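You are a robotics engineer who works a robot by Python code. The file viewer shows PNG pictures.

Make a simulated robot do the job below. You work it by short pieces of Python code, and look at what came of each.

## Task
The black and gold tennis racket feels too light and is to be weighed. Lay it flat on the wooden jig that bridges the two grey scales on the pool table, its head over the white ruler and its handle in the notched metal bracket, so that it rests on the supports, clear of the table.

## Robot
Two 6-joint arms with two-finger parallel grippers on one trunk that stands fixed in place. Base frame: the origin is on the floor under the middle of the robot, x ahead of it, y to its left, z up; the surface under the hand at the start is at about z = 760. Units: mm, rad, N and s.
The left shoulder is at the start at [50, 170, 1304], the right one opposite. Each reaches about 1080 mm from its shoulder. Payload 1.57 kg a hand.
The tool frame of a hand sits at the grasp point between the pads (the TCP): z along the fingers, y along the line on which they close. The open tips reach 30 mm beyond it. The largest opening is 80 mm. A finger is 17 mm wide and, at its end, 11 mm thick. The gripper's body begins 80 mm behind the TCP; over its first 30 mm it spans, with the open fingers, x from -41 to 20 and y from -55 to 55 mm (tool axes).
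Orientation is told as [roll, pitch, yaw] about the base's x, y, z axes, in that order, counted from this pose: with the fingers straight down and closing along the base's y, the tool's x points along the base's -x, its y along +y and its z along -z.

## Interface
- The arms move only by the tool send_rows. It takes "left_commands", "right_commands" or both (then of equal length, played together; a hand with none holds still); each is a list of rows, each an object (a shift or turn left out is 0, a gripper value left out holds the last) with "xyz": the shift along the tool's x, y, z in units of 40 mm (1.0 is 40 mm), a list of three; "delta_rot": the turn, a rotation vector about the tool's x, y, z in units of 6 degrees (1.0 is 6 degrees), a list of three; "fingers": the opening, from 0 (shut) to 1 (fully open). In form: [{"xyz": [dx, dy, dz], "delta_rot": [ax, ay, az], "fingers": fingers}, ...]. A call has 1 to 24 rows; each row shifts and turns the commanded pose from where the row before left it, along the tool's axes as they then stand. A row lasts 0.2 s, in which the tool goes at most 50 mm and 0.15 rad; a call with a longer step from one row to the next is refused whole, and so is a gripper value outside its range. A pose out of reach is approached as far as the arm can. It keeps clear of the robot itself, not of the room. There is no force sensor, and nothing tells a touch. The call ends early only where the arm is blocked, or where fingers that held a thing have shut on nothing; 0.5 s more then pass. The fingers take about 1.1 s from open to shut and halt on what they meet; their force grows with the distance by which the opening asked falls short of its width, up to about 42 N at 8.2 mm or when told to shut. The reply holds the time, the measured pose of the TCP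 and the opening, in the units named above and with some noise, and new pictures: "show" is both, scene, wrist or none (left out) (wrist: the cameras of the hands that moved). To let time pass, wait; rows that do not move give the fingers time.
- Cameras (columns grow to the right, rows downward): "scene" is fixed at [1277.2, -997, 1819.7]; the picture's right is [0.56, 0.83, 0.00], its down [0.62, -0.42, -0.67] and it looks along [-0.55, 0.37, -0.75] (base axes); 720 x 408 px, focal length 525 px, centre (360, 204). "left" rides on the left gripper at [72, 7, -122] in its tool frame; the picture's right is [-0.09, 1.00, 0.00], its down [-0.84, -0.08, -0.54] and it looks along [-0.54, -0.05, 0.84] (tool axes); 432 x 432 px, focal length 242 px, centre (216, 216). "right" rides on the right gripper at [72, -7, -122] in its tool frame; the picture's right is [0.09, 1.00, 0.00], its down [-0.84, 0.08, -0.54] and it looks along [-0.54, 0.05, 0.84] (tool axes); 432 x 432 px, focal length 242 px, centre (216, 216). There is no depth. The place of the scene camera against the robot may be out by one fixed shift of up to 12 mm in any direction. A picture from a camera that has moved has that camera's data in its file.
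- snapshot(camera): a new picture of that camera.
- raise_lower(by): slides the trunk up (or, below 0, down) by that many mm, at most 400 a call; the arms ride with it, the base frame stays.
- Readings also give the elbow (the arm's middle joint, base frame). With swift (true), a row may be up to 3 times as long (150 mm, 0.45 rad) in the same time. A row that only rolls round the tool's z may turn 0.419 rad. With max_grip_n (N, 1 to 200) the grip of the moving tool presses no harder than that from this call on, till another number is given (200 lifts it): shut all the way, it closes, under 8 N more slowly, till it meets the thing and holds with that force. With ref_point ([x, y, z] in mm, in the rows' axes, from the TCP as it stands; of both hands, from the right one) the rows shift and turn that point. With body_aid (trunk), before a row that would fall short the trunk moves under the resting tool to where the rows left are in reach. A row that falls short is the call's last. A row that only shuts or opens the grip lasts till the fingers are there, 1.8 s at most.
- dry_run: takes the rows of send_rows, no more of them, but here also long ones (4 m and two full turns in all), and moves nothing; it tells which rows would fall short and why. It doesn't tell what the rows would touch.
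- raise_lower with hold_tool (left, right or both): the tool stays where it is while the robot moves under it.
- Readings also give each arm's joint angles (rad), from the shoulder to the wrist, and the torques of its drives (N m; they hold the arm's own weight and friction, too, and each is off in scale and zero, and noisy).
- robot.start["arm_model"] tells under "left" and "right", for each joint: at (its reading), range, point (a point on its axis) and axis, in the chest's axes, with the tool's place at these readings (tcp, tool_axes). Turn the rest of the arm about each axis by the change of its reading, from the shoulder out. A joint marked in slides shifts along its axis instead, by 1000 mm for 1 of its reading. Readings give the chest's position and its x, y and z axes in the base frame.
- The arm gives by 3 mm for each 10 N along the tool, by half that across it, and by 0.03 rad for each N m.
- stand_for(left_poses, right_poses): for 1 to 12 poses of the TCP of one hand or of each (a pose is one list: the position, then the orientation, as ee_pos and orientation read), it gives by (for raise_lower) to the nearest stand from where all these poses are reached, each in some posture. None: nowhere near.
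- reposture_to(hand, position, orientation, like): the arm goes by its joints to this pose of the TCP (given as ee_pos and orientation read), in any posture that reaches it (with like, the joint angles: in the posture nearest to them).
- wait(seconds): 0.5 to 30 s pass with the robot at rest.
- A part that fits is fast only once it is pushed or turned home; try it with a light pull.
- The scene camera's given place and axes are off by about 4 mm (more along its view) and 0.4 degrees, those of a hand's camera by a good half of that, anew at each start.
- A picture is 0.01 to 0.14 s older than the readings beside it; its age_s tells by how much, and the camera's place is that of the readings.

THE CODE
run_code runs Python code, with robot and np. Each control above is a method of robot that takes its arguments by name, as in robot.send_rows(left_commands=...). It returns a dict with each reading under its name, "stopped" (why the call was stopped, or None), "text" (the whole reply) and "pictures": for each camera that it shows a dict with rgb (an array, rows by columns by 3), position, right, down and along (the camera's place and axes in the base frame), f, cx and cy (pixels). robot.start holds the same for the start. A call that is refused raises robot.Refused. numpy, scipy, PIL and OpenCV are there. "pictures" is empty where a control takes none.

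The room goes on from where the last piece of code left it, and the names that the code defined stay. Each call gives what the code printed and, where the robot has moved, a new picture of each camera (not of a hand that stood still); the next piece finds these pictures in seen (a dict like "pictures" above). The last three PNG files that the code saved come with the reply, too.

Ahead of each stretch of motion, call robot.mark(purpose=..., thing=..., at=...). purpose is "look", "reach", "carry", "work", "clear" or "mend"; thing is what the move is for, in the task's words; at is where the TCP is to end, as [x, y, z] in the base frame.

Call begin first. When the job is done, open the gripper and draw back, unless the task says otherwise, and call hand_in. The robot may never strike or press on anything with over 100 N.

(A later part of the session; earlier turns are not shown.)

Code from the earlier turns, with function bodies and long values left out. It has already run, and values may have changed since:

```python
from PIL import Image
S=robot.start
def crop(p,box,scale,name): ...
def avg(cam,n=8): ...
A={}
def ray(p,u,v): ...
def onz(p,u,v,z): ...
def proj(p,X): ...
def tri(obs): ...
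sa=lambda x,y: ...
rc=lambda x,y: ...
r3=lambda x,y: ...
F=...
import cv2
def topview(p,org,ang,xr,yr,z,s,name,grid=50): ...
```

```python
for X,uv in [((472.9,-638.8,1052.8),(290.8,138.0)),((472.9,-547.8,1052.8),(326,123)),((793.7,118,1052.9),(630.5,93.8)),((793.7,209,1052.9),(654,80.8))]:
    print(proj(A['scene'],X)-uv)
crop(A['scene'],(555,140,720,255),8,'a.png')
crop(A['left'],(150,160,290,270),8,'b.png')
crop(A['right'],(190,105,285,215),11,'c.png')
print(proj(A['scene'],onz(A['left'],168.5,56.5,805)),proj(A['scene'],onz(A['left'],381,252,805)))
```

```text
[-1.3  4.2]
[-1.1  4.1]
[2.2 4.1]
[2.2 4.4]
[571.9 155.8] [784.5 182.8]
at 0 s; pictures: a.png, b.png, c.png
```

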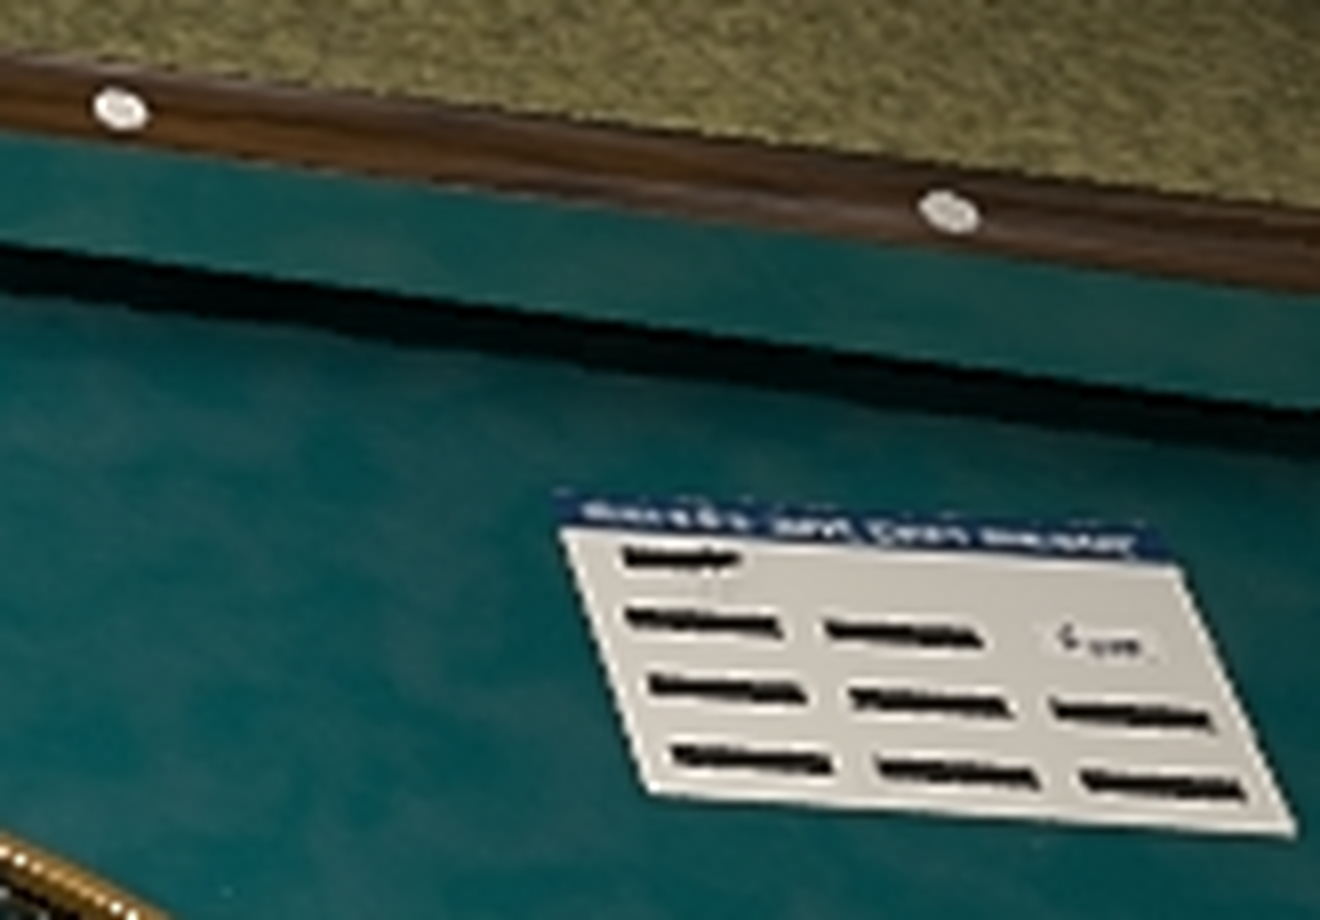

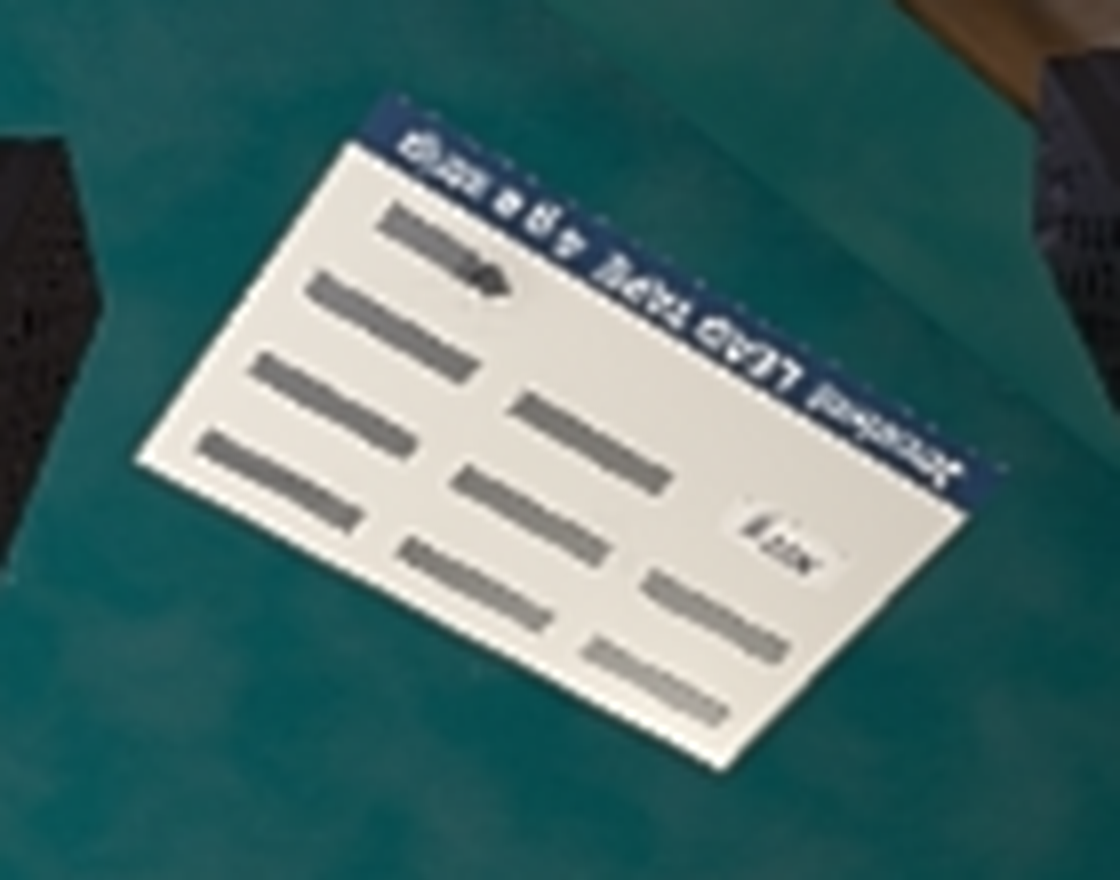

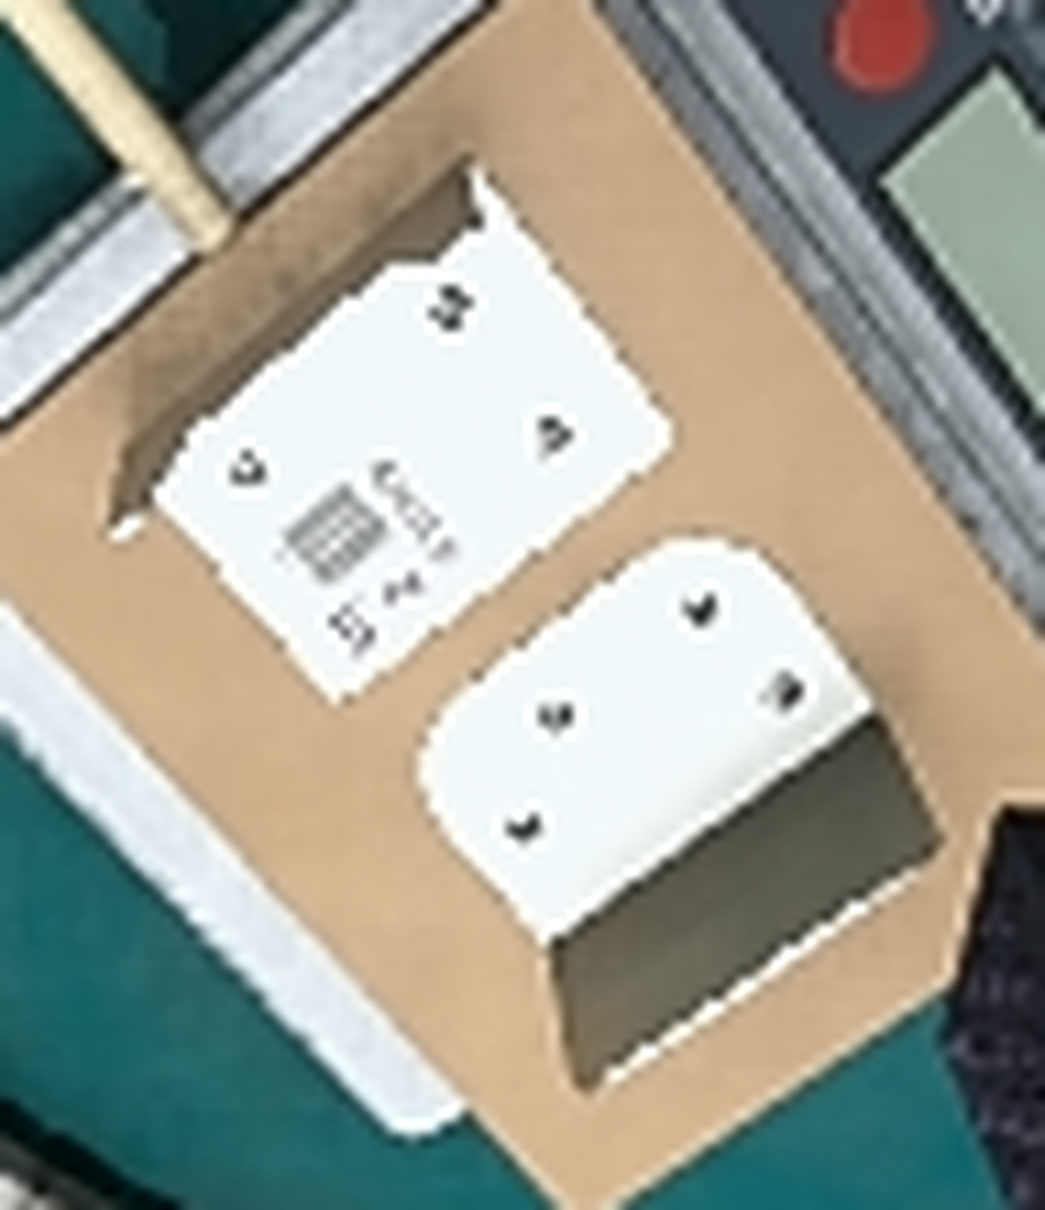

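```python
from scipy.optimize import least_squares
from scipy.spatial.transform import Rotation as Rot
def corr(p,c):
    M=np.array([p['right'],p['down'],p['along']],float).T
    U,_,Vt=np.linalg.svd(M);M=U@Vt
    M2=M@Rot.from_rotvec(c[3:6]).as_matrix()
    q=dict(p);q['position']=np.array(p['position'])+M@c[:3];q['right'],q['down'],q['along']=M2.T
    return q
for k in A:A[k]['cam']=k
s8=lambda x,y:(A['scene'],555+x/8,140+y/8)
l8=lambda x,y:(A['left'],150+x/8,160+y/8)
G={k:F[k] for k in ['board nl','board nr','board fl','s1','s2','s3','s4','s5','s6','stop near base','disp fl','disp fr','cross end']}
G.update({'c1':[s8(648,794),l8(135,459)],'c2':[s8(1299,838),l8(722,774)],'c3':[s8(1181,567),l8(970,516)],'c4':[s8(559,528),l8(352,138)],'dia':[s8(120,108),(A['left'],168.5,56.7)]})
K=[(A['scene'],(472.9,-638.8,1052.8),(290.8,138.0)),(A['scene'],(472.9,-547.8,1052.8),(326,123)),(A['scene'],(793.7,118,1052.9),(630.5,93.8)),(A['scene'],(793.7,209,1052.9),(654,80.8))]
def bundle(G,K):
    names=list(G);X0=np.array([tri(G[k])[0] for k in names])
    idx={'scene':0,'right':1,'left':2}
    sig=np.array([7,7,8,.006,.006,.006]+[2,2,2.5,.004,.004,.004]*2)
    def res(x):
        C=(x[:18]*sig).reshape(3,6);X=x[18:].reshape(-1,3);r=list(x[:18])
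        cache={}
        def cc(p):
            if id(p) not in cache: cache[id(p)]=corr(p,C[idx[p['cam']]])
            return cache[id(p)]
        for k,Xi in zip(names,X):
            for p,u,v in G[k]: r+=list((proj(cc(p),Xi)-[u,v])/.4)
        for p,Xk,uv in K: r+=list((proj(cc(p),Xk)-uv)/.8)
        D=dict(zip(names,X))
        for grp in (['c1','c2','c3','c4'],['board nl','board nr','board fl']):
            z=np.array([D[k][2] for k in grp]);r+=list((z-z.mean())/.3)
        return np.array(r)
    s=least_squares(res,np.r_[np.zeros(18),X0.ravel()],loss='soft_l1')
    C=(s.x[:18]*sig).reshape(3,6)
    print('cost',s.cost,'norm',s.x[:18])
    return dict(zip(idx,C)),dict(zip(names,s.x[18:].reshape(-1,3)))
C,D=bundle(G,K)
for k in D:print(k,D[k])
B={k:corr(A[k],C[k]) for k in A}
for p,X,uv in K: print(proj(B['scene'],X)-uv)
```

```text
cost 5.191241097893434 norm [-0.   1.1 -1.7 -0.4 -0.2  0.4 -0.   0.   1.4 -0.  -0.1  0.2 -0.   0.
  0.5  0.3 -0.  -0.2]
board nl [ 523.9 -641.3  812.7]
board nr [ 642.  -525.2  812.7]
board fl [ 441.4 -559.   812.7]
s1 [ 488.3 -567.7  813. ]
s2 [ 504.8 -550.9  813.9]
s3 [ 513.6 -594.6  813.1]
s4 [ 528.7 -524.9  814. ]
s5 [ 547.2 -544.4  814.8]
s6 [ 566.4 -546.4  813.6]
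stop near base [ 586.7 -539.1  814.2]
disp fl [ 408.2 -517.5  772.7]
disp fr [ 487.6 -435.7  773.7]
cross end [ 374.5 -818.5  768.2]
c1 [1001.1   40.3  758.7]
c2 [1129.   196.2  758.7]
c3 [1041.   269.2  758.7]
c4 [912.3 112.6 758.6]
dia [711.4 108.1 799.1]
[0.1 0.3]
[-0.1  0.3]
[ 0.2 -0. ]
[0.  0.4]
at 0 s; pictures: none, as the robot has not moved
```

```python
r11=lambda x,y:(190+x/11,105+y/11)
sb=lambda x,y:(95+x/9,120+y/9)
for nm,xy in [('hb near right',(620,708)),('hb far right',(785,432)),('dowel',(697,594))]:
    print(nm,onz(B['scene'],*sb(*xy),812.7))
print('dowel r',onz(B['right'],*r11(222,240),812.7))
for nm,xy in [('stop base far',(878,710)),('stop base near',(549,941)),('nb corner',(340,705)),('nb corner2',(680,440))]:
    print(nm,onz(B['right'],*r11(*xy),814))
for nm,xy in [('ruler base near',(178,938)),('ruler base far',(670,180)),('ruler back near',(90,912))]:
    print(nm,onz(B['scene'],*sb(*xy),813))
for z in (830,835,840,845):
    print(z,onz(B['scene'],*sb(100,868),z),onz(B['scene'],*sb(608,113),z))
topview(B['scene'],(482.6,-600),np.radians(44.5),(-560,200),(-190,190),813,2,'a.png')
topview(B['scene'],(487,-319),np.radians(4.7),(-30,720),(-170,170),773,2,'b.png')
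topview(B['right'],(487,-319),np.radians(4.7),(-30,420),(-170,100),774,3,'c.png');
```

```text
hb near right [ 240.2 -914.2  812.7]
hb far right [ 158.4 -831.9  812.7]
dowel [ 208.9 -879.1  812.7]
dowel r [ 482.3 -600.8  812.7]
stop base far [ 542.2 -494.7  814. ]
stop base near [ 586.2 -539.4  814. ]
nb corner [ 549.  -577.3  814. ]
nb corner2 [ 503.8 -532.2  814. ]
ruler base near [  254.7 -1046.3   813. ]
ruler base far [  27.6 -819.2  813. ]
ruler back near [  231.4 -1063.8   813. ]
830 [  234.8 -1055.9   830. ] [   6.5 -827.1  830. ]
835 [  240.1 -1055.6   835. ] [  12.9 -828.   835. ]
840 [  245.4 -1055.4   840. ] [  19.4 -828.9  840. ]
845 [  250.7 -1055.1   845. ] [  25.8 -829.8  845. ]
at 0 s; pictures: a.png, b.png, c.png
```

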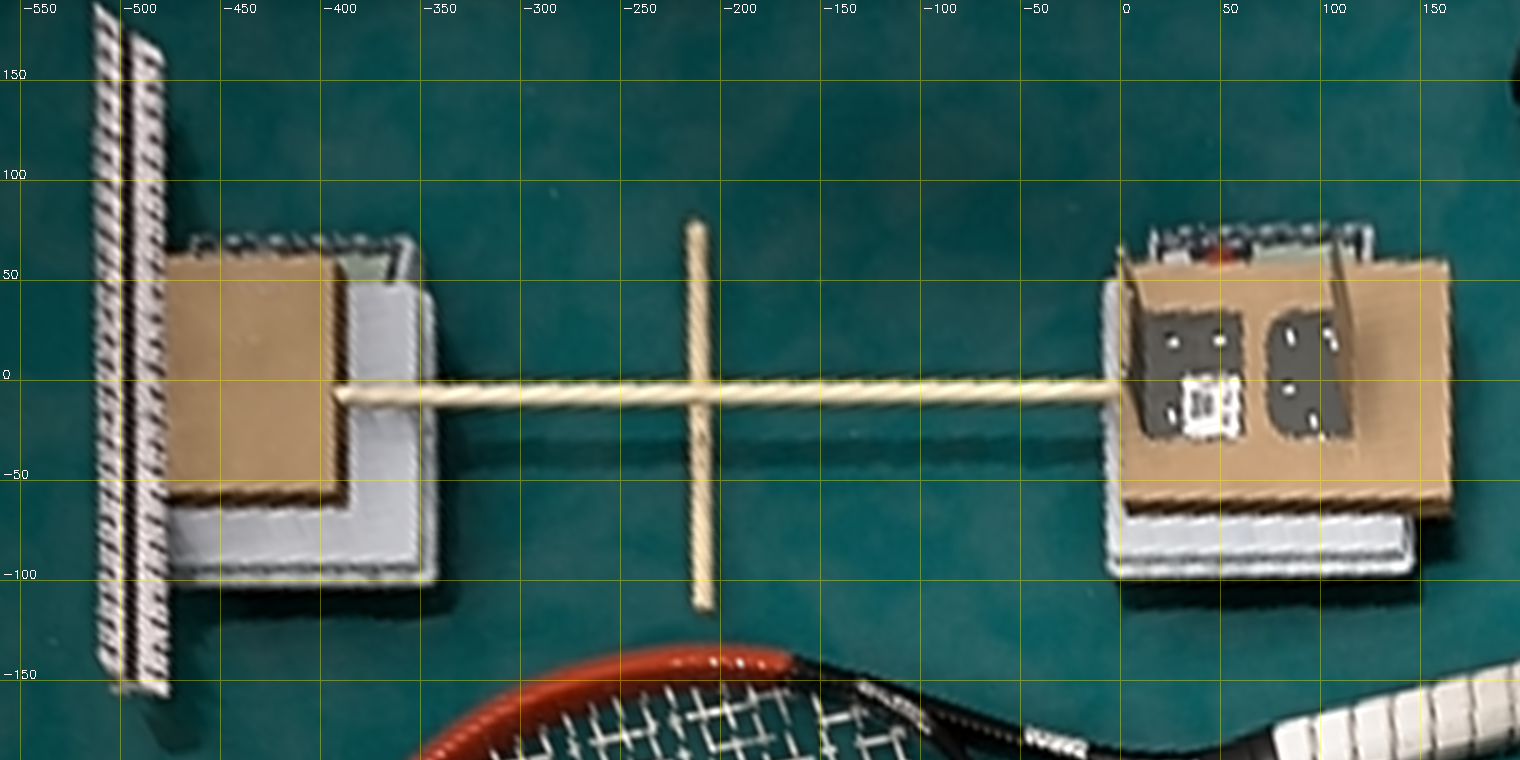

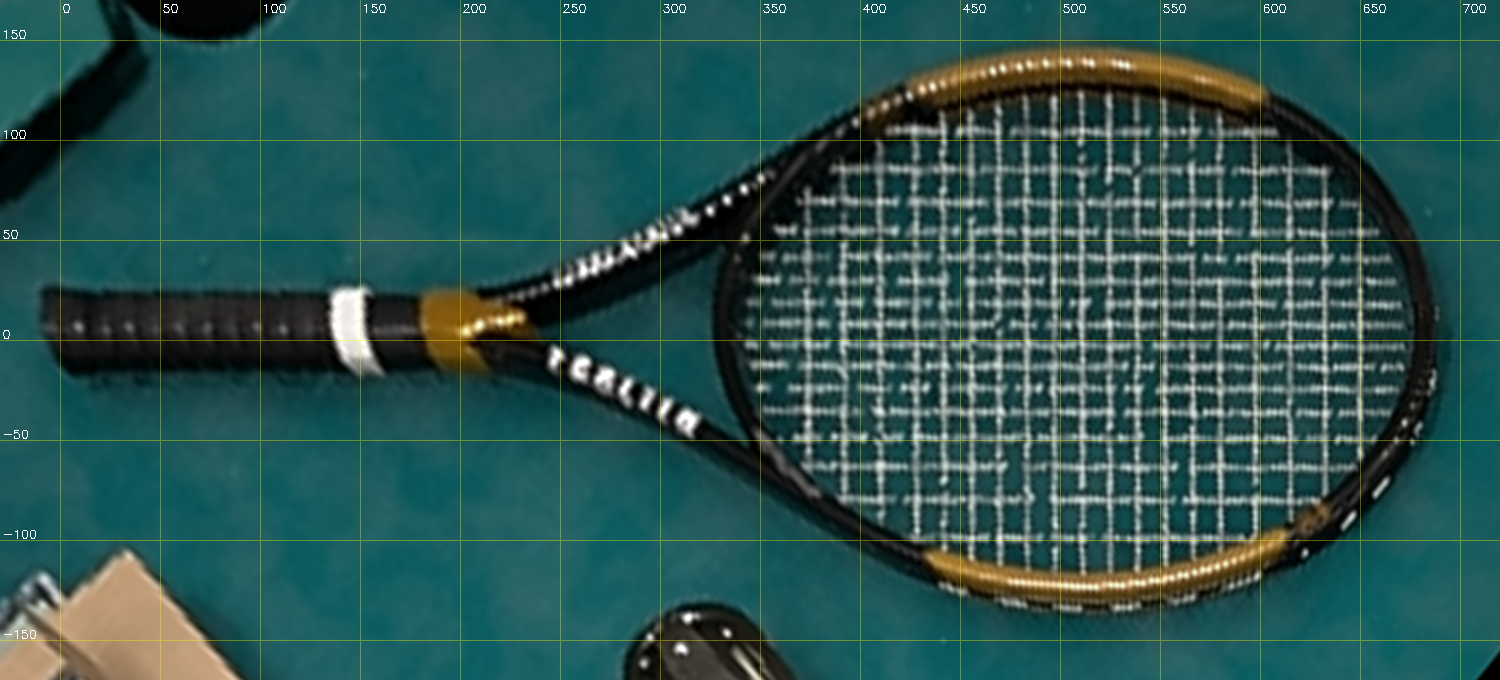

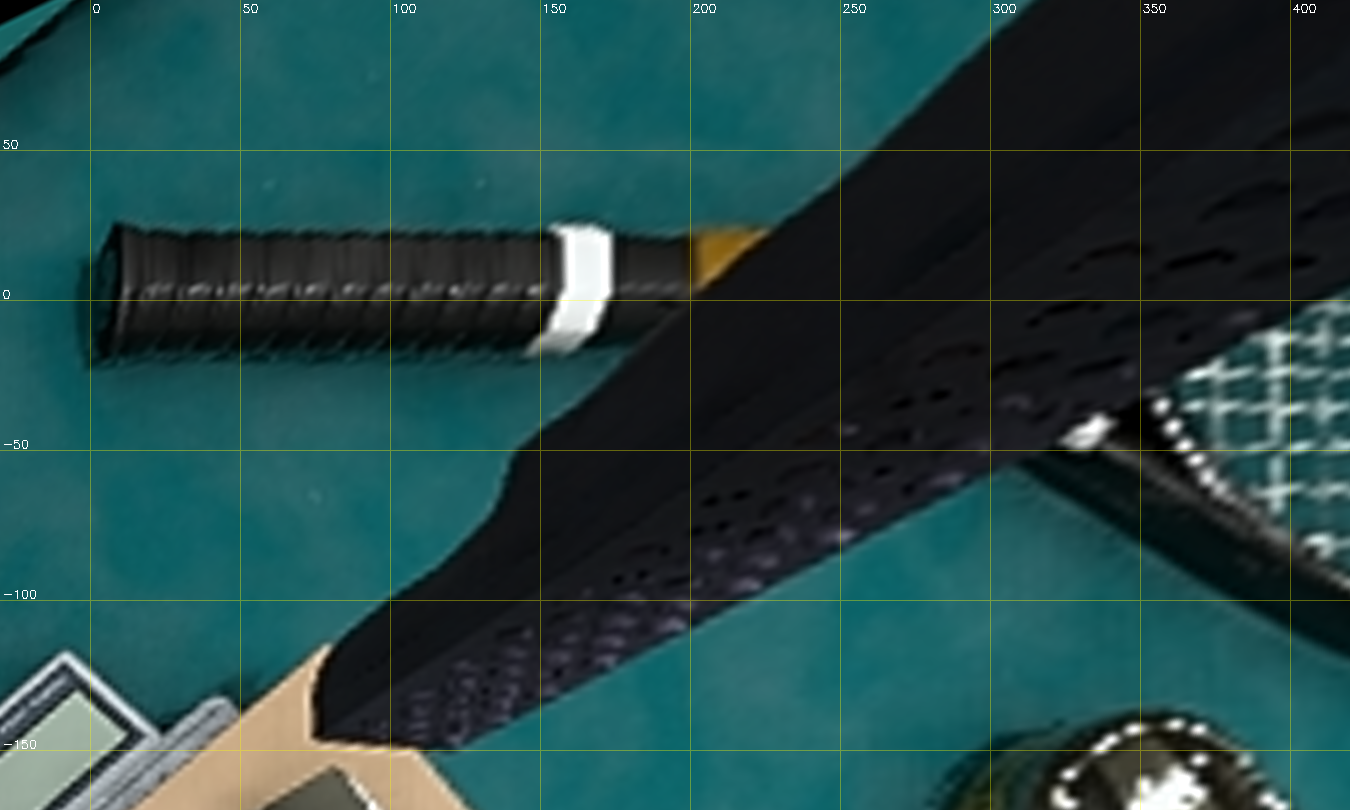

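```python
aj=np.radians(44.5);ej=np.array([np.cos(aj),np.sin(aj),0]);nj=np.array([-np.sin(aj),np.cos(aj),0]);Oj=np.array([482.6,-600,0])
def J(X): X=np.array(X)-Oj; return np.array([X@ej,X@nj,X[2]])
def onjs(p,u,v,s):
    o,d=ray(p,u,v);t=(s-(o-Oj)@ej)/(d@ej);return J(o+t*d)
print('base far',J(onz(B['right'],*r11(468,160),813)),'base near',J(onz(B['right'],*r11(128,455),813)))
print('scene base near',J(onz(B['scene'],290+330/12,170+530/12,813)))
for nm,a,b in [('near tip',(316,405),(115,538)),('far tip',(382,205),(490,222))]:
    X,e=tri([(B['scene'],290+a[0]/12,170+a[1]/12),(B['right'],*r11(*b))]);print(nm,J(X),e)
for s in (10,11,12):
  print(s,[onjs(B['right'],*r11(*xy),s) for xy in [(108,530),(150,497),(190,430),(290,350),(392,265),(435,262),(484,222)]])
print('stop',J(onz(B['right'],*r11(878,710),814)),J(onz(B['right'],*r11(549,941),814)),onjs(B['right'],*r11(945,843),116),onjs(B['right'],*r11(588,1090),116))
ar=np.radians(4.7);er=np.array([np.cos(ar),np.sin(ar),0]);nr=np.array([-np.sin(ar),np.cos(ar),0]);Or=np.array([487,-319,0])+2*er+3.5*nr
for sg in (1,-1):
    g=Or+295*er+sg*37*nr; t=Oj+(110-295)*ej-sg*37*nj
    print(g,t,robot.stand_for(right_poses=[[g[0],g[1],792,0,0,ar+sg*.43],[t[0],t[1],867,0,0,aj-np.pi+sg*.43]])['text'])
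topview(B['scene'],Or,ar,(150,400),(-100,100),783,5,'b.png',grid=20);
```

```text
base far [ 12.5  32.8 813. ] base near [ 13.6 -30.5 813. ]
scene base near [ 12.9 -28.  813. ]
near tip [ 12.9 -29.3 854.1] [array([-0.,  0.]), array([0., 0.])]
far tip [ 12.1  32.9 850.1] [array([ 0.4, -0.1]), array([-0.7, -0.3])]
10 [array([ 10. , -27.5, 860.8]), array([ 10. , -20.3, 861.6]), array([ 10. , -14.1, 845.3]), array([ 10. ,   3.1, 846.9]), array([ 10. ,  20.1, 846.8]), array([ 10. ,  26.2, 861.8]), array([ 10. ,  33.7, 861.9])]
11 [array([ 11. , -28.8, 856.1]), array([ 11. , -21.4, 856.9]), array([ 11. , -15.2, 840.5]), array([ 11. ,   2.3, 842. ]), array([ 11. ,  19.5, 841.9]), array([ 11. ,  25.7, 857.1]), array([ 11. ,  33.3, 857.3])]
12 [array([ 12. , -30. , 851.5]), array([ 12. , -22.5, 852.3]), array([ 12. , -16.2, 835.6]), array([ 12. ,   1.5, 837.1]), array([ 12. ,  18.9, 837. ]), array([ 12. ,  25.2, 852.4]), array([ 12. ,  32.9, 852.6])]
stop [116.3  33.3 814. ] [116.3 -29.4 814. ] [116.   33.7 863.4] [116.  -27.3 864.9]
[ 779.7 -254.3    0. ] [ 376.6 -756.1    0. ] by: None
[ 785.7 -328.1    0. ] [ 324.7 -703.3    0. ] by: None
at 0 s; pictures: scene, b.png
```

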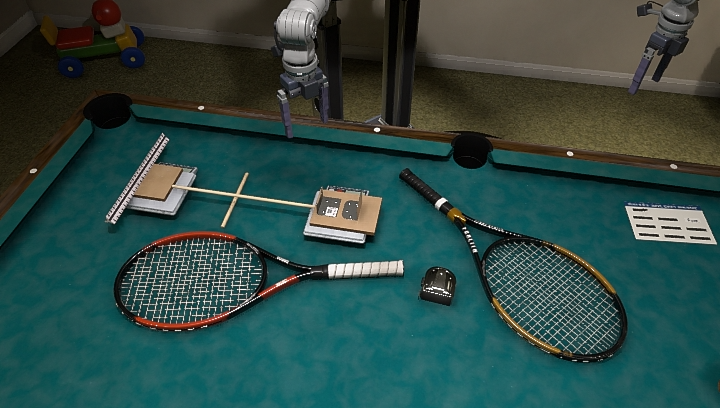

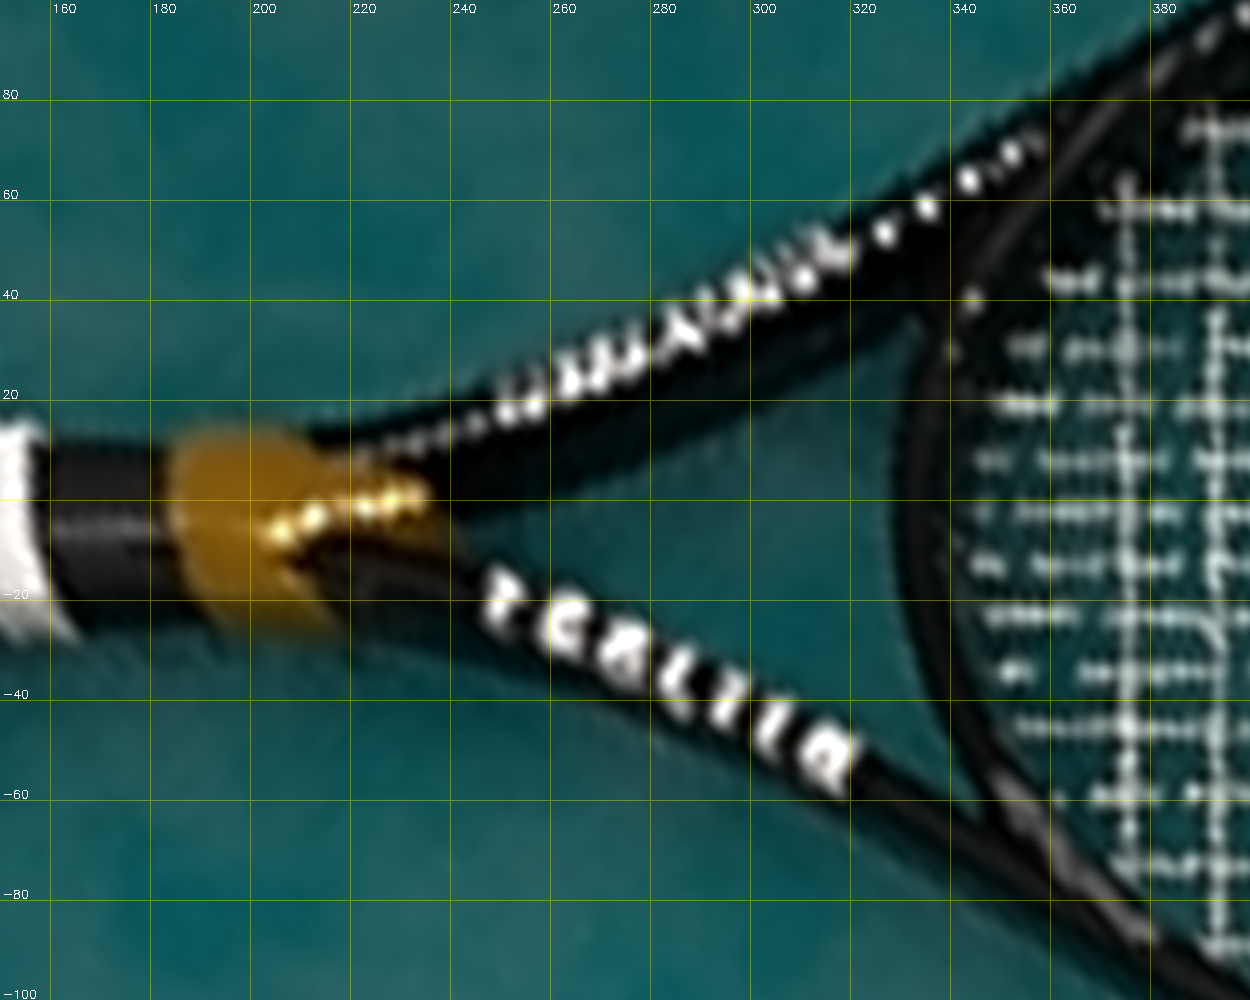

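```python
R0=np.diag([-1.,1,-1])
def Rof(o): return Rot.from_euler('xyz',o).as_matrix()@R0
def rows_from(p0,R_0,poses,fing=None):
    rows=[];p=np.array(p0,float);R=R_0
    for i,(q,Q) in enumerate(poses):
        d=R.T@(np.array(q)-p)/40;w=Rot.from_matrix(R.T@Q).as_rotvec()/np.radians(6)
        r={'xyz':[float(a) for a in d],'delta_rot':[float(a) for a in w]}
        if fing is not None: r['fingers']=float(fing[i] if np.ndim(fing) else fing)
        rows.append(r);p=np.array(q,float);R=Q
    return rows
p0=np.array(S['right_ee_pos']);Rs=Rof(S['right_orientation'])
for z in (1083,1060,1030,1000,900,792):
    print(z,robot.dry_run(right_commands=rows_from(p0,Rs,[([785,-328,z],Rof([0,0,-.35]))]))['text'])
for ps in ([[785,-328,792,0,0,-.35]],[[325,-703,867,0,0,-2.8]],[[785,-328,792,0,0,-.35],[785,-328,830,0,0,-.35]],[[785,-328,867,0,0,-.35],[325,-703,867,0,0,-2.8]]):
    print(robot.stand_for(right_poses=ps)['text'])
```

```text
1083 every row is in reach
1060 right hand would fall short: row 1 (row 1: the arm can't take that pose from this posture; short by 371.0 mm and 0.314 rad; no clear posture reaches the last pose from here; with body_aid the robot looks for a place from which the rows are in reach)
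1030 right hand would fall short: row 1 (row 1: the arm can't take that pose from this posture; short by 407.0 mm and 0.349 rad; no clear posture reaches the last pose from here; with body_aid the robot looks for a place from which the rows are in reach)
1000 right hand would fall short: row 1 (row 1: the arm can't take that pose from this posture; short by 413.0 mm and 0.349 rad; no clear posture reaches the last pose from here; with body_aid the robot looks for a place from which the rows are in reach)
900 right hand would fall short: row 1 (row 1: the arm can't take that pose from this posture; short by 452.0 mm and 0.349 rad; no clear posture reaches the last pose from here; with body_aid the robot looks for a place from which the rows are in reach)
792 right hand would fall short: row 1 (row 1: the arm can't take that pose from this posture; short by 506.0 mm and 0.349 rad; no clear posture reaches the last pose from here; with body_aid the robot looks for a place from which the rows are in reach)
by: None
by: None
by: None
by: None
at 0 s; pictures: scene
```

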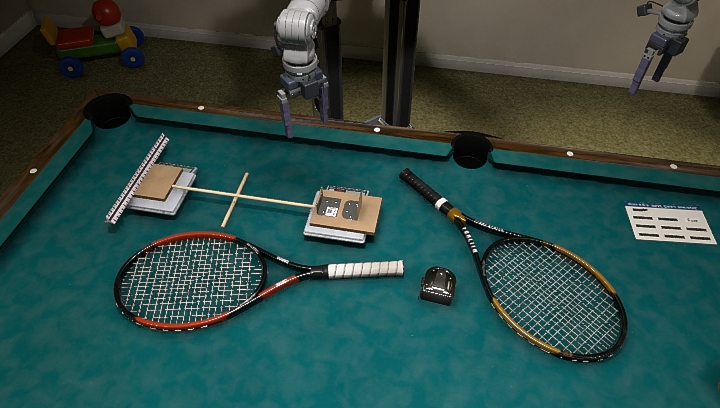

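```python
for uv in [(152,0),(290,130),(430,262)]: print('rail outer',onz(B['left'],*uv,799))
crop(A['left'],(0,0,432,432),2,'a.png')
def ease(n):
    t=np.arange(1,n+1)/n; return t*t*(3-2*t)
gs,gl=298,-40.5
g=Or+gs*er+gl*nr; yaw_g=ar-np.radians(25)
print(g,yaw_g)
n=14;e=ease(n)
pr=[(p0+(np.array([g[0],g[1],p0[2]])-p0)*t,Rof([0,0,yaw_g*t])) for t in e]
rr=rows_from(p0,Rof([0,0,0]),pr,1+(34/80-1)*e)
pl0=np.array(S['left_ee_pos'])
rl=rows_from(pl0,R0,[(pl0+np.array([-250,0,0])*t,R0) for t in e])
print(robot.dry_run(right_commands=rr,left_commands=rl)['text'])
for z in (1083,983,883,783,793): print(z,robot.stand_for(right_poses=[[785,-328,z,0,0,-.35]])['text'])
```

```text
rail outer [650.4  99.  799. ]
rail outer [827.  284.6 799. ]
rail outer [1148.4  622.   799. ]
[ 789.  -331.3    0. ] -0.3543018381548489
every row is in reach
1083 by: 0.0
983 by: -100.0
883 by: -200.0
783 by: -300.0
793 by: None
at 0 s; pictures: scene, a.png
```

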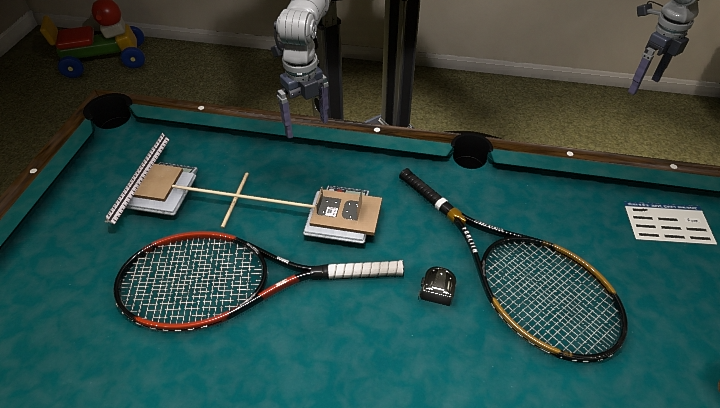

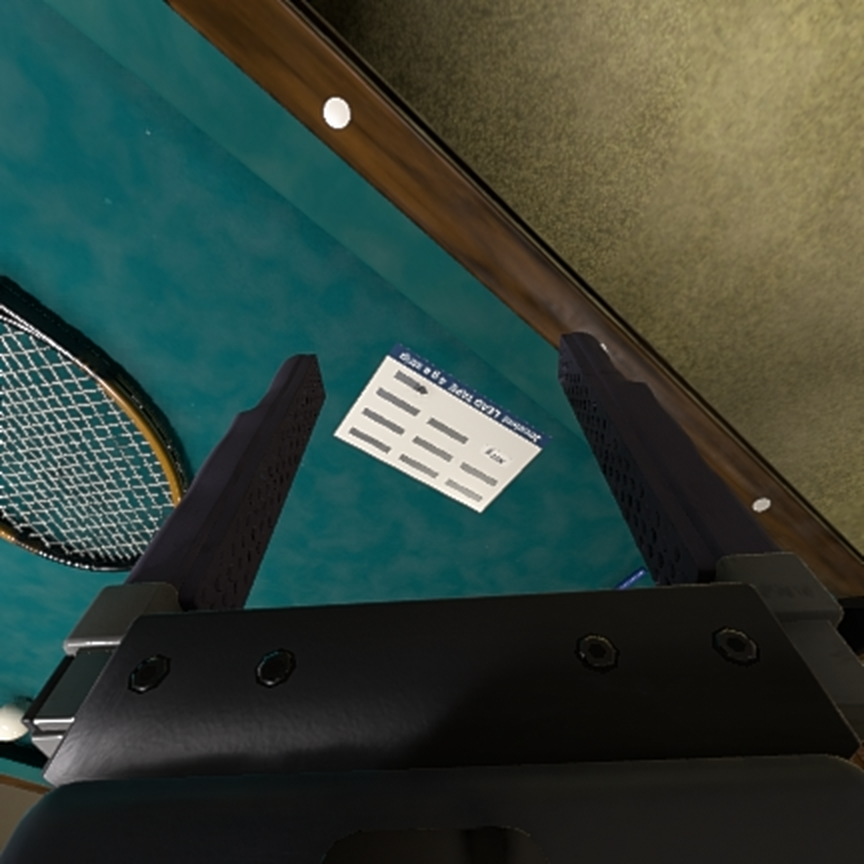

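```python
rl=rows_from(pl0,R0,[(pl0+np.array([-230,0,0])*t,R0) for t in e])
robot.mark(purpose="reach",thing="black and gold tennis racket",at=[float(g[0]),float(g[1]),792.0])
r1=robot.send_rows(right_commands=rr,left_commands=rl,show="both")
print(r1['text'])
H1=r1['pictures']
ok=r1['stopped'] is None and r1['left_ee_pos'][0]<580 and np.linalg.norm(np.array(r1['right_ee_pos'][:2])-g[:2])<10
crop(H1['left'],(0,0,432,432),2,'a.png');crop(H1['right'],(0,0,432,432),2,'b.png')
if ok:
    r2=robot.raise_lower(by=-215);print(r2['text'])
```

```text
time: 2.5
left_ee_pos: [654.6, 169.5, 1084.0]
left_orientation: [0.002, 0.001, 0.0]
left_width: 80.0
left_joint angles: [0.0, 0.0, 0.086, 0.117, 0.0, -1.571, 0.0]
left_joint torques: [0.15, 0.06, 0.19, 0.18, 0.02, -0.07, 0.0]
left_elbow: [555.6, 169.8, 1304.5]
right_ee_pos: [651.3, -441.6, 1082.2]
right_orientation: [-0.001, 0.001, -0.199]
right_width: 52.1
right_joint angles: [0.422, 0.0, 0.129, 0.129, -0.002, -1.569, -0.223]
right_joint torques: [0.51, -0.06, -0.21, -0.26, 0.01, 0.0, -0.03]
right_elbow: [558.6, -397.3, 1304.8]
right hand out of reach, approached as far as the arm can: row 8 (row 8: the arm can't take that pose from this posture; short by 12.0 mm and 0.017 rad)
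left joints allow a turn about the tool's z of: [2.967, -2.967]
right joints allow a turn about the tool's z of: [3.142, -2.793]
trunk travel left (down, up): [-809.0, 161.0]
chest position: [0.9, -0.2, 1303.1]
chest axes: [[1.0, 0.0001, -0.0005], [-0.0001, 1.0, 0.0004], [0.0005, -0.0004, 1.0]]
at 3 s; pictures: scene, right, left, a.png, b.png
```

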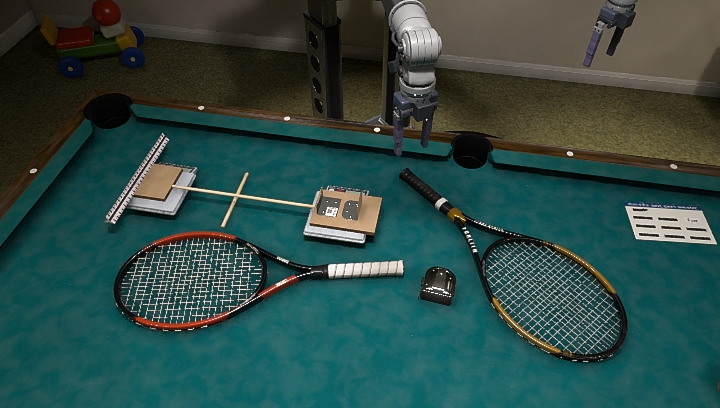

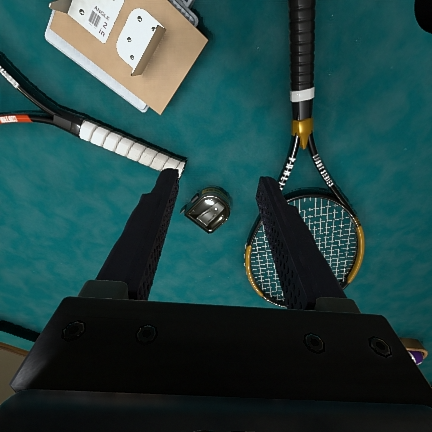

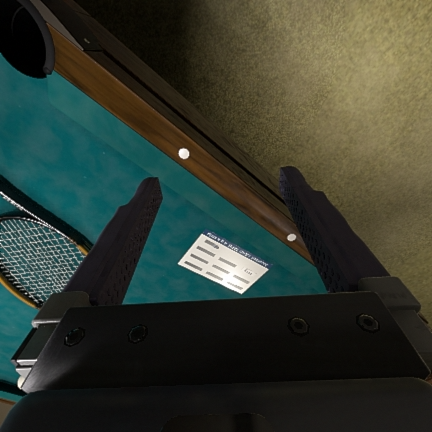

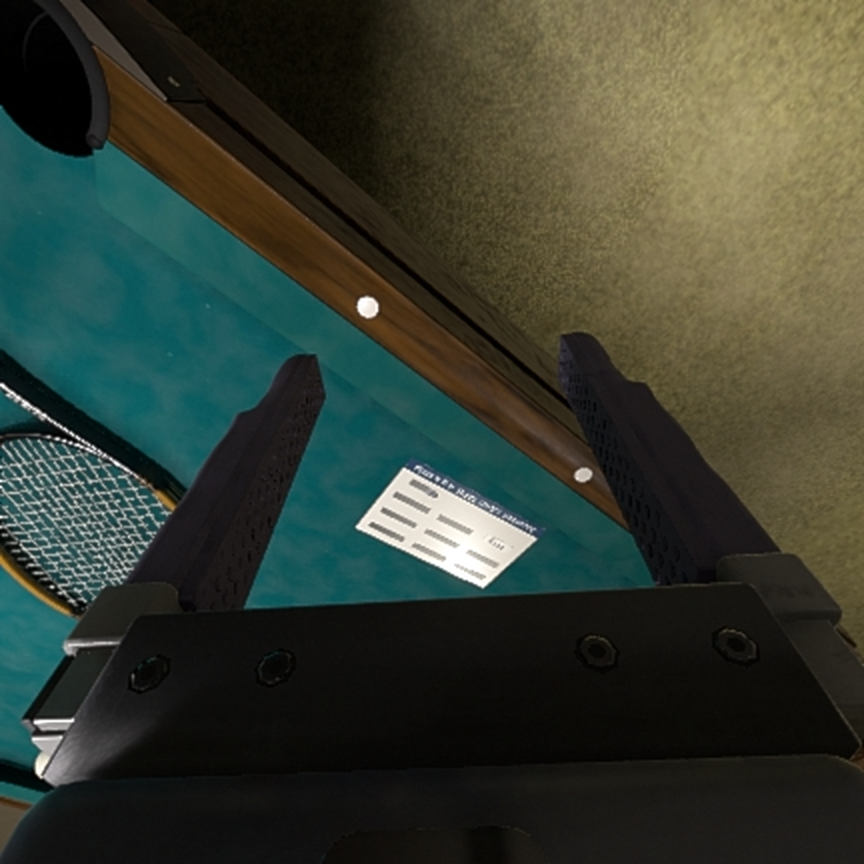

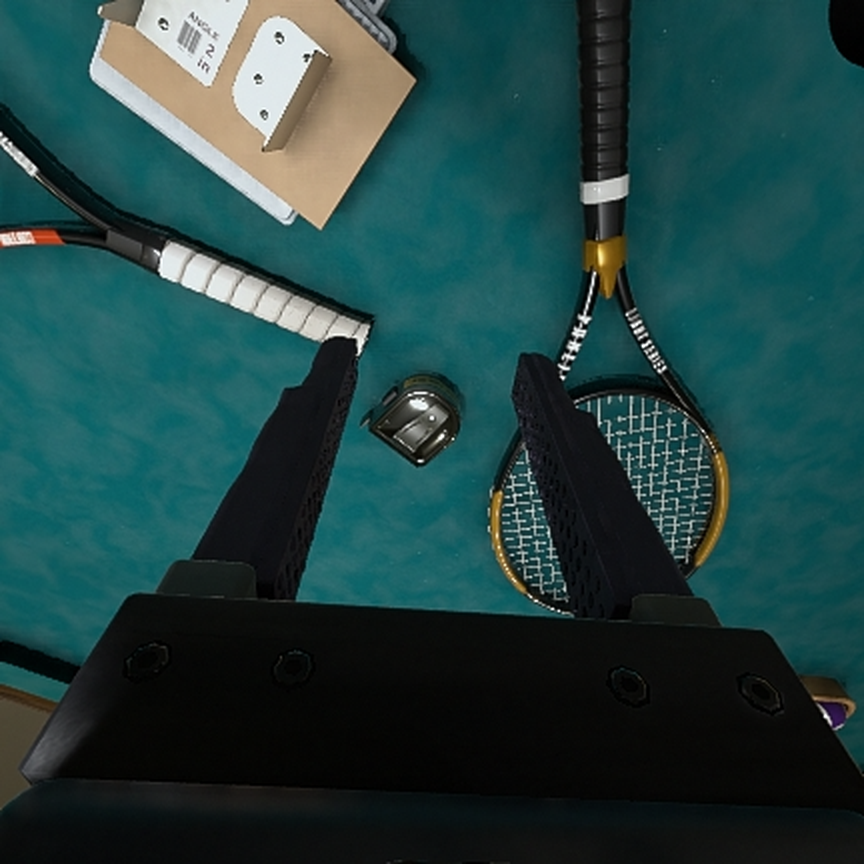

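```python
np.set_printoptions(suppress=True,precision=2)
def okrows(rows,hand='right'):
    return robot.dry_run(**{hand+'_commands':rows})['text'].startswith('every')
for hand in ('right','left'):
    print(hand,[(dz,okrows([{'xyz':[0,0,dz/40]}],hand)) for dz in (-8,-4,-2,-1,-.5,-.25,0,.25,.5,1,2,4,8)])
p1=np.array(r1['right_ee_pos']);y1=r1['right_orientation'][2]
for dz in (-4,-2,-1,-.5,-.25,0,.25,.5,1,2,4):
    e=ease(7)
    pr=[(p1+(np.array([g[0],g[1],p1[2]+dz])-p1)*t,Rof([0,0,y1+(yaw_g-y1)*t])) for t in e]
    print(dz,robot.dry_run(right_commands=rows_from(p1,Rof([0,0,y1]),pr))['text'][:150])
```

```text
right [(-8, False), (-4, False), (-2, True), (-1, True), (-0.5, True), (-0.25, True), (0, True), (0.25, True), (0.5, True), (1, True), (2, True), (4, False), (8, False)]
left [(-8, False), (-4, False), (-2, True), (-1, True), (-0.5, True), (-0.25, True), (0, True), (0.25, True), (0.5, True), (1, True), (2, True), (4, False), (8, False)]
-4 right hand would fall short: row 4 (row 4: the arm can't take that pose from this posture; short by 28.0 mm and 0.017 rad; no clear posture reaches th
-2 right hand would fall short: row 5 (row 5: the arm can't take that pose from this posture; short by 22.0 mm and 0.017 rad; no clear posture reaches th
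-1 right hand would fall short: row 6 (row 6: the arm can't take that pose from this posture; short by 9.0 mm and 0.0 rad; no clear posture reaches the l
-0.5 every row is in reach
-0.25 every row is in reach
0 every row is in reach
0.25 every row is in reach
0.5 every row is in reach
1 every row is in reach
2 every row is in reach
4 right hand would fall short: row 7 (row 7: the arm can't take that pose from this posture; short by 11.0 mm and 0.0 rad; no clear posture reaches the
at 3 s; pictures: scene
```

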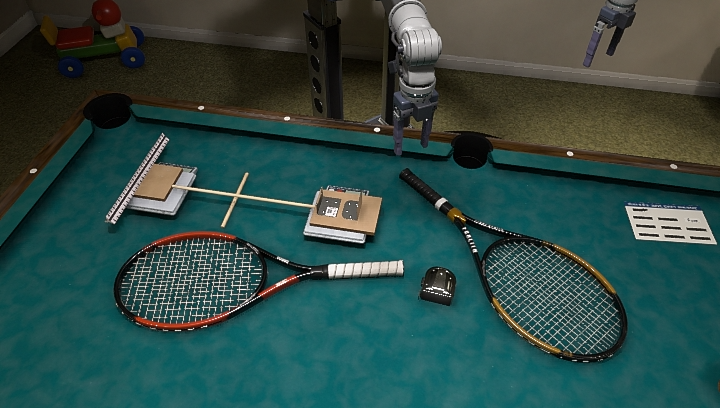

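```python
def band(fn,hand='right',c=0,w=6,it=6):
    c0=None
    for d in (0,1.5,-1.5,3,-3,4.5,-4.5,6,-6):
        if okrows(fn(c+d),hand): c0=c+d;break
    if c0 is None: return None
    out=[]
    for sg in (-1,1):
        a,b=c0,c0+sg*w
        for i in range(it):
            m=(a+b)/2
            if okrows(fn(m),hand):a=m
            else:b=m
        out.append(round(a,2))
    return out
import time
t0=time.time()
for hand in ('right','left'):
  for dx,dy in [(0,0),(-100,0),(100,0),(0,100),(0,-100)]:
    print(hand,dx,dy,'up band',band(lambda dz:[{'xyz':[dx/160,dy/160,-dz/160]}]*4,hand))
print(time.time()-t0)
```

```text
right 0 0 up band [-3.38, 5.72]
right -100 0 up band [-2.16, 2.91]
right 100 0 up band [-1.31, 3.38]
right 0 100 up band [-1.78, 3.38]
right 0 -100 up band [-1.78, 2.91]
left 0 0 up band [-3.38, 4.59]
left -100 0 up band [-2.16, 2.53]
left 100 0 up band [-2.16, 2.53]
left 0 100 up band [-2.16, 2.53]
left 0 -100 up band [-2.16, 2.53]
22.694379568099976
at 3 s; pictures: scene
```

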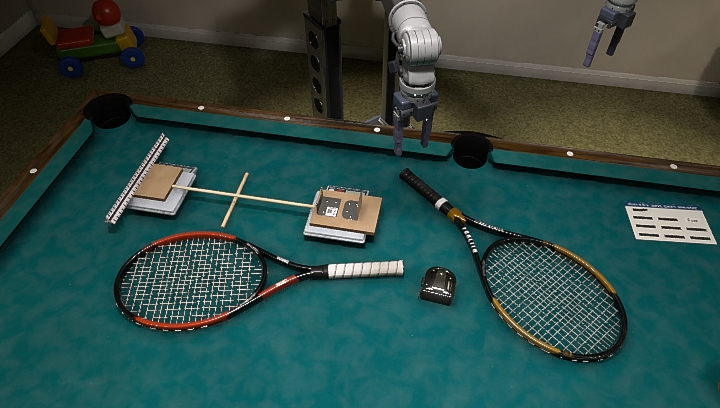

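```python
H1r=dict(H1['right']);H1r['cam']='right';H1l=dict(H1['left']);H1l['cam']='left'
e=ease(8)
def mk(dz):
    pr=[(p1+(np.array([g[0],g[1],p1[2]+dz])-p1)*t,Rof([0,0,y1+(yaw_g-y1)*t])) for t in e]
    return rows_from(p1,Rof([0,0,y1]),pr,(52+(34-52)*e)/80)
b=band(mk,c=1);print(b)
pl1=np.array(r1['left_ee_pos'])
rl=rows_from(pl1,R0,[(pl1+np.array([-95,0,0.2])*t,R0) for t in e])
robot.mark(purpose="reach",thing="black and gold tennis racket",at=[float(g[0]),float(g[1]),792.0])
r2=robot.send_rows(right_commands=mk(np.mean(b)),left_commands=rl,show="both")
print(r2['text'])
H2=r2['pictures']
ok=r2['stopped'] is None and r2['left_ee_pos'][0]<580 and np.linalg.norm(np.array(r2['right_ee_pos'][:2])-g[:2])<10
crop(H2['right'],(0,0,432,432),2,'b.png')
if ok:
    r3_=robot.raise_lower(by=-225);print(r3_['text'])
```

```text
[-2.75, 2.12]
time: 4.5
left_ee_pos: [559.4, 168.9, 1082.6]
left_orientation: [0.002, -0.001, 0.0]
left_width: 80.0
left_joint angles: [-0.002, 0.0, 0.038, 0.07, 0.0, -1.571, 0.002]
left_joint torques: [-0.06, 0.06, 0.09, 0.14, 0.03, -0.13, -0.01]
left_elbow: [463.2, 169.9, 1303.1]
right_ee_pos: [789.9, -331.8, 1083.3]
right_orientation: [-0.004, 0.002, -0.358]
right_width: 33.9
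right_joint angles: [0.213, 0.0, 0.178, 0.178, -0.003, -1.573, 0.145]
right_joint torques: [0.25, -0.04, -0.41, -0.5, 0.07, 0.07, -0.01]
right_elbow: [694.4, -306.9, 1303.6]
left joints allow a turn about the tool's z of: [2.967, -2.967]
right joints allow a turn about the tool's z of: [2.793, -3.142]
trunk travel left (down, up): [-809.0, 161.0]
chest position: [0.8, -0.1, 1302.4]
chest axes: [[1.0, 0.0, -0.0007], [0.0, 1.0, 0.0002], [0.0007, -0.0002, 1.0]]
time: 7.7
left_ee_pos: [558.7, 168.7, 858.9]
left_orientation: [0.002, 0.001, 0.0]
left_width: 80.0
left_joint angles: [-0.002, 0.0, 0.038, 0.07, 0.0, -1.571, 0.002]
left_joint torques: [-0.3, 0.06, 0.05, 0.05, 0.0, 0.0, 0.01]
left_elbow: [456.1, 167.0, 1081.5]
right_ee_pos: [789.4, -331.5, 857.7]
right_orientation: [-0.002, 0.002, -0.358]
right_width: 33.9
right_joint angles: [0.215, 0.0, 0.178, 0.178, -0.003, -1.573, 0.143]
right_joint torques: [-0.38, -0.07, -0.27, -0.33, -0.03, -0.01, 0.02]
right_elbow: [690.4, -311.1, 1080.5]
trunk travel left (down, up): [-584.0, 386.0]
chest position: [0.8, 0.2, 1077.6]
chest axes: [[1.0, 0.0, -0.0006], [0.0, 1.0, 0.0002], [0.0006, -0.0002, 1.0]]
at 8 s; pictures: scene, right, left, b.png
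```

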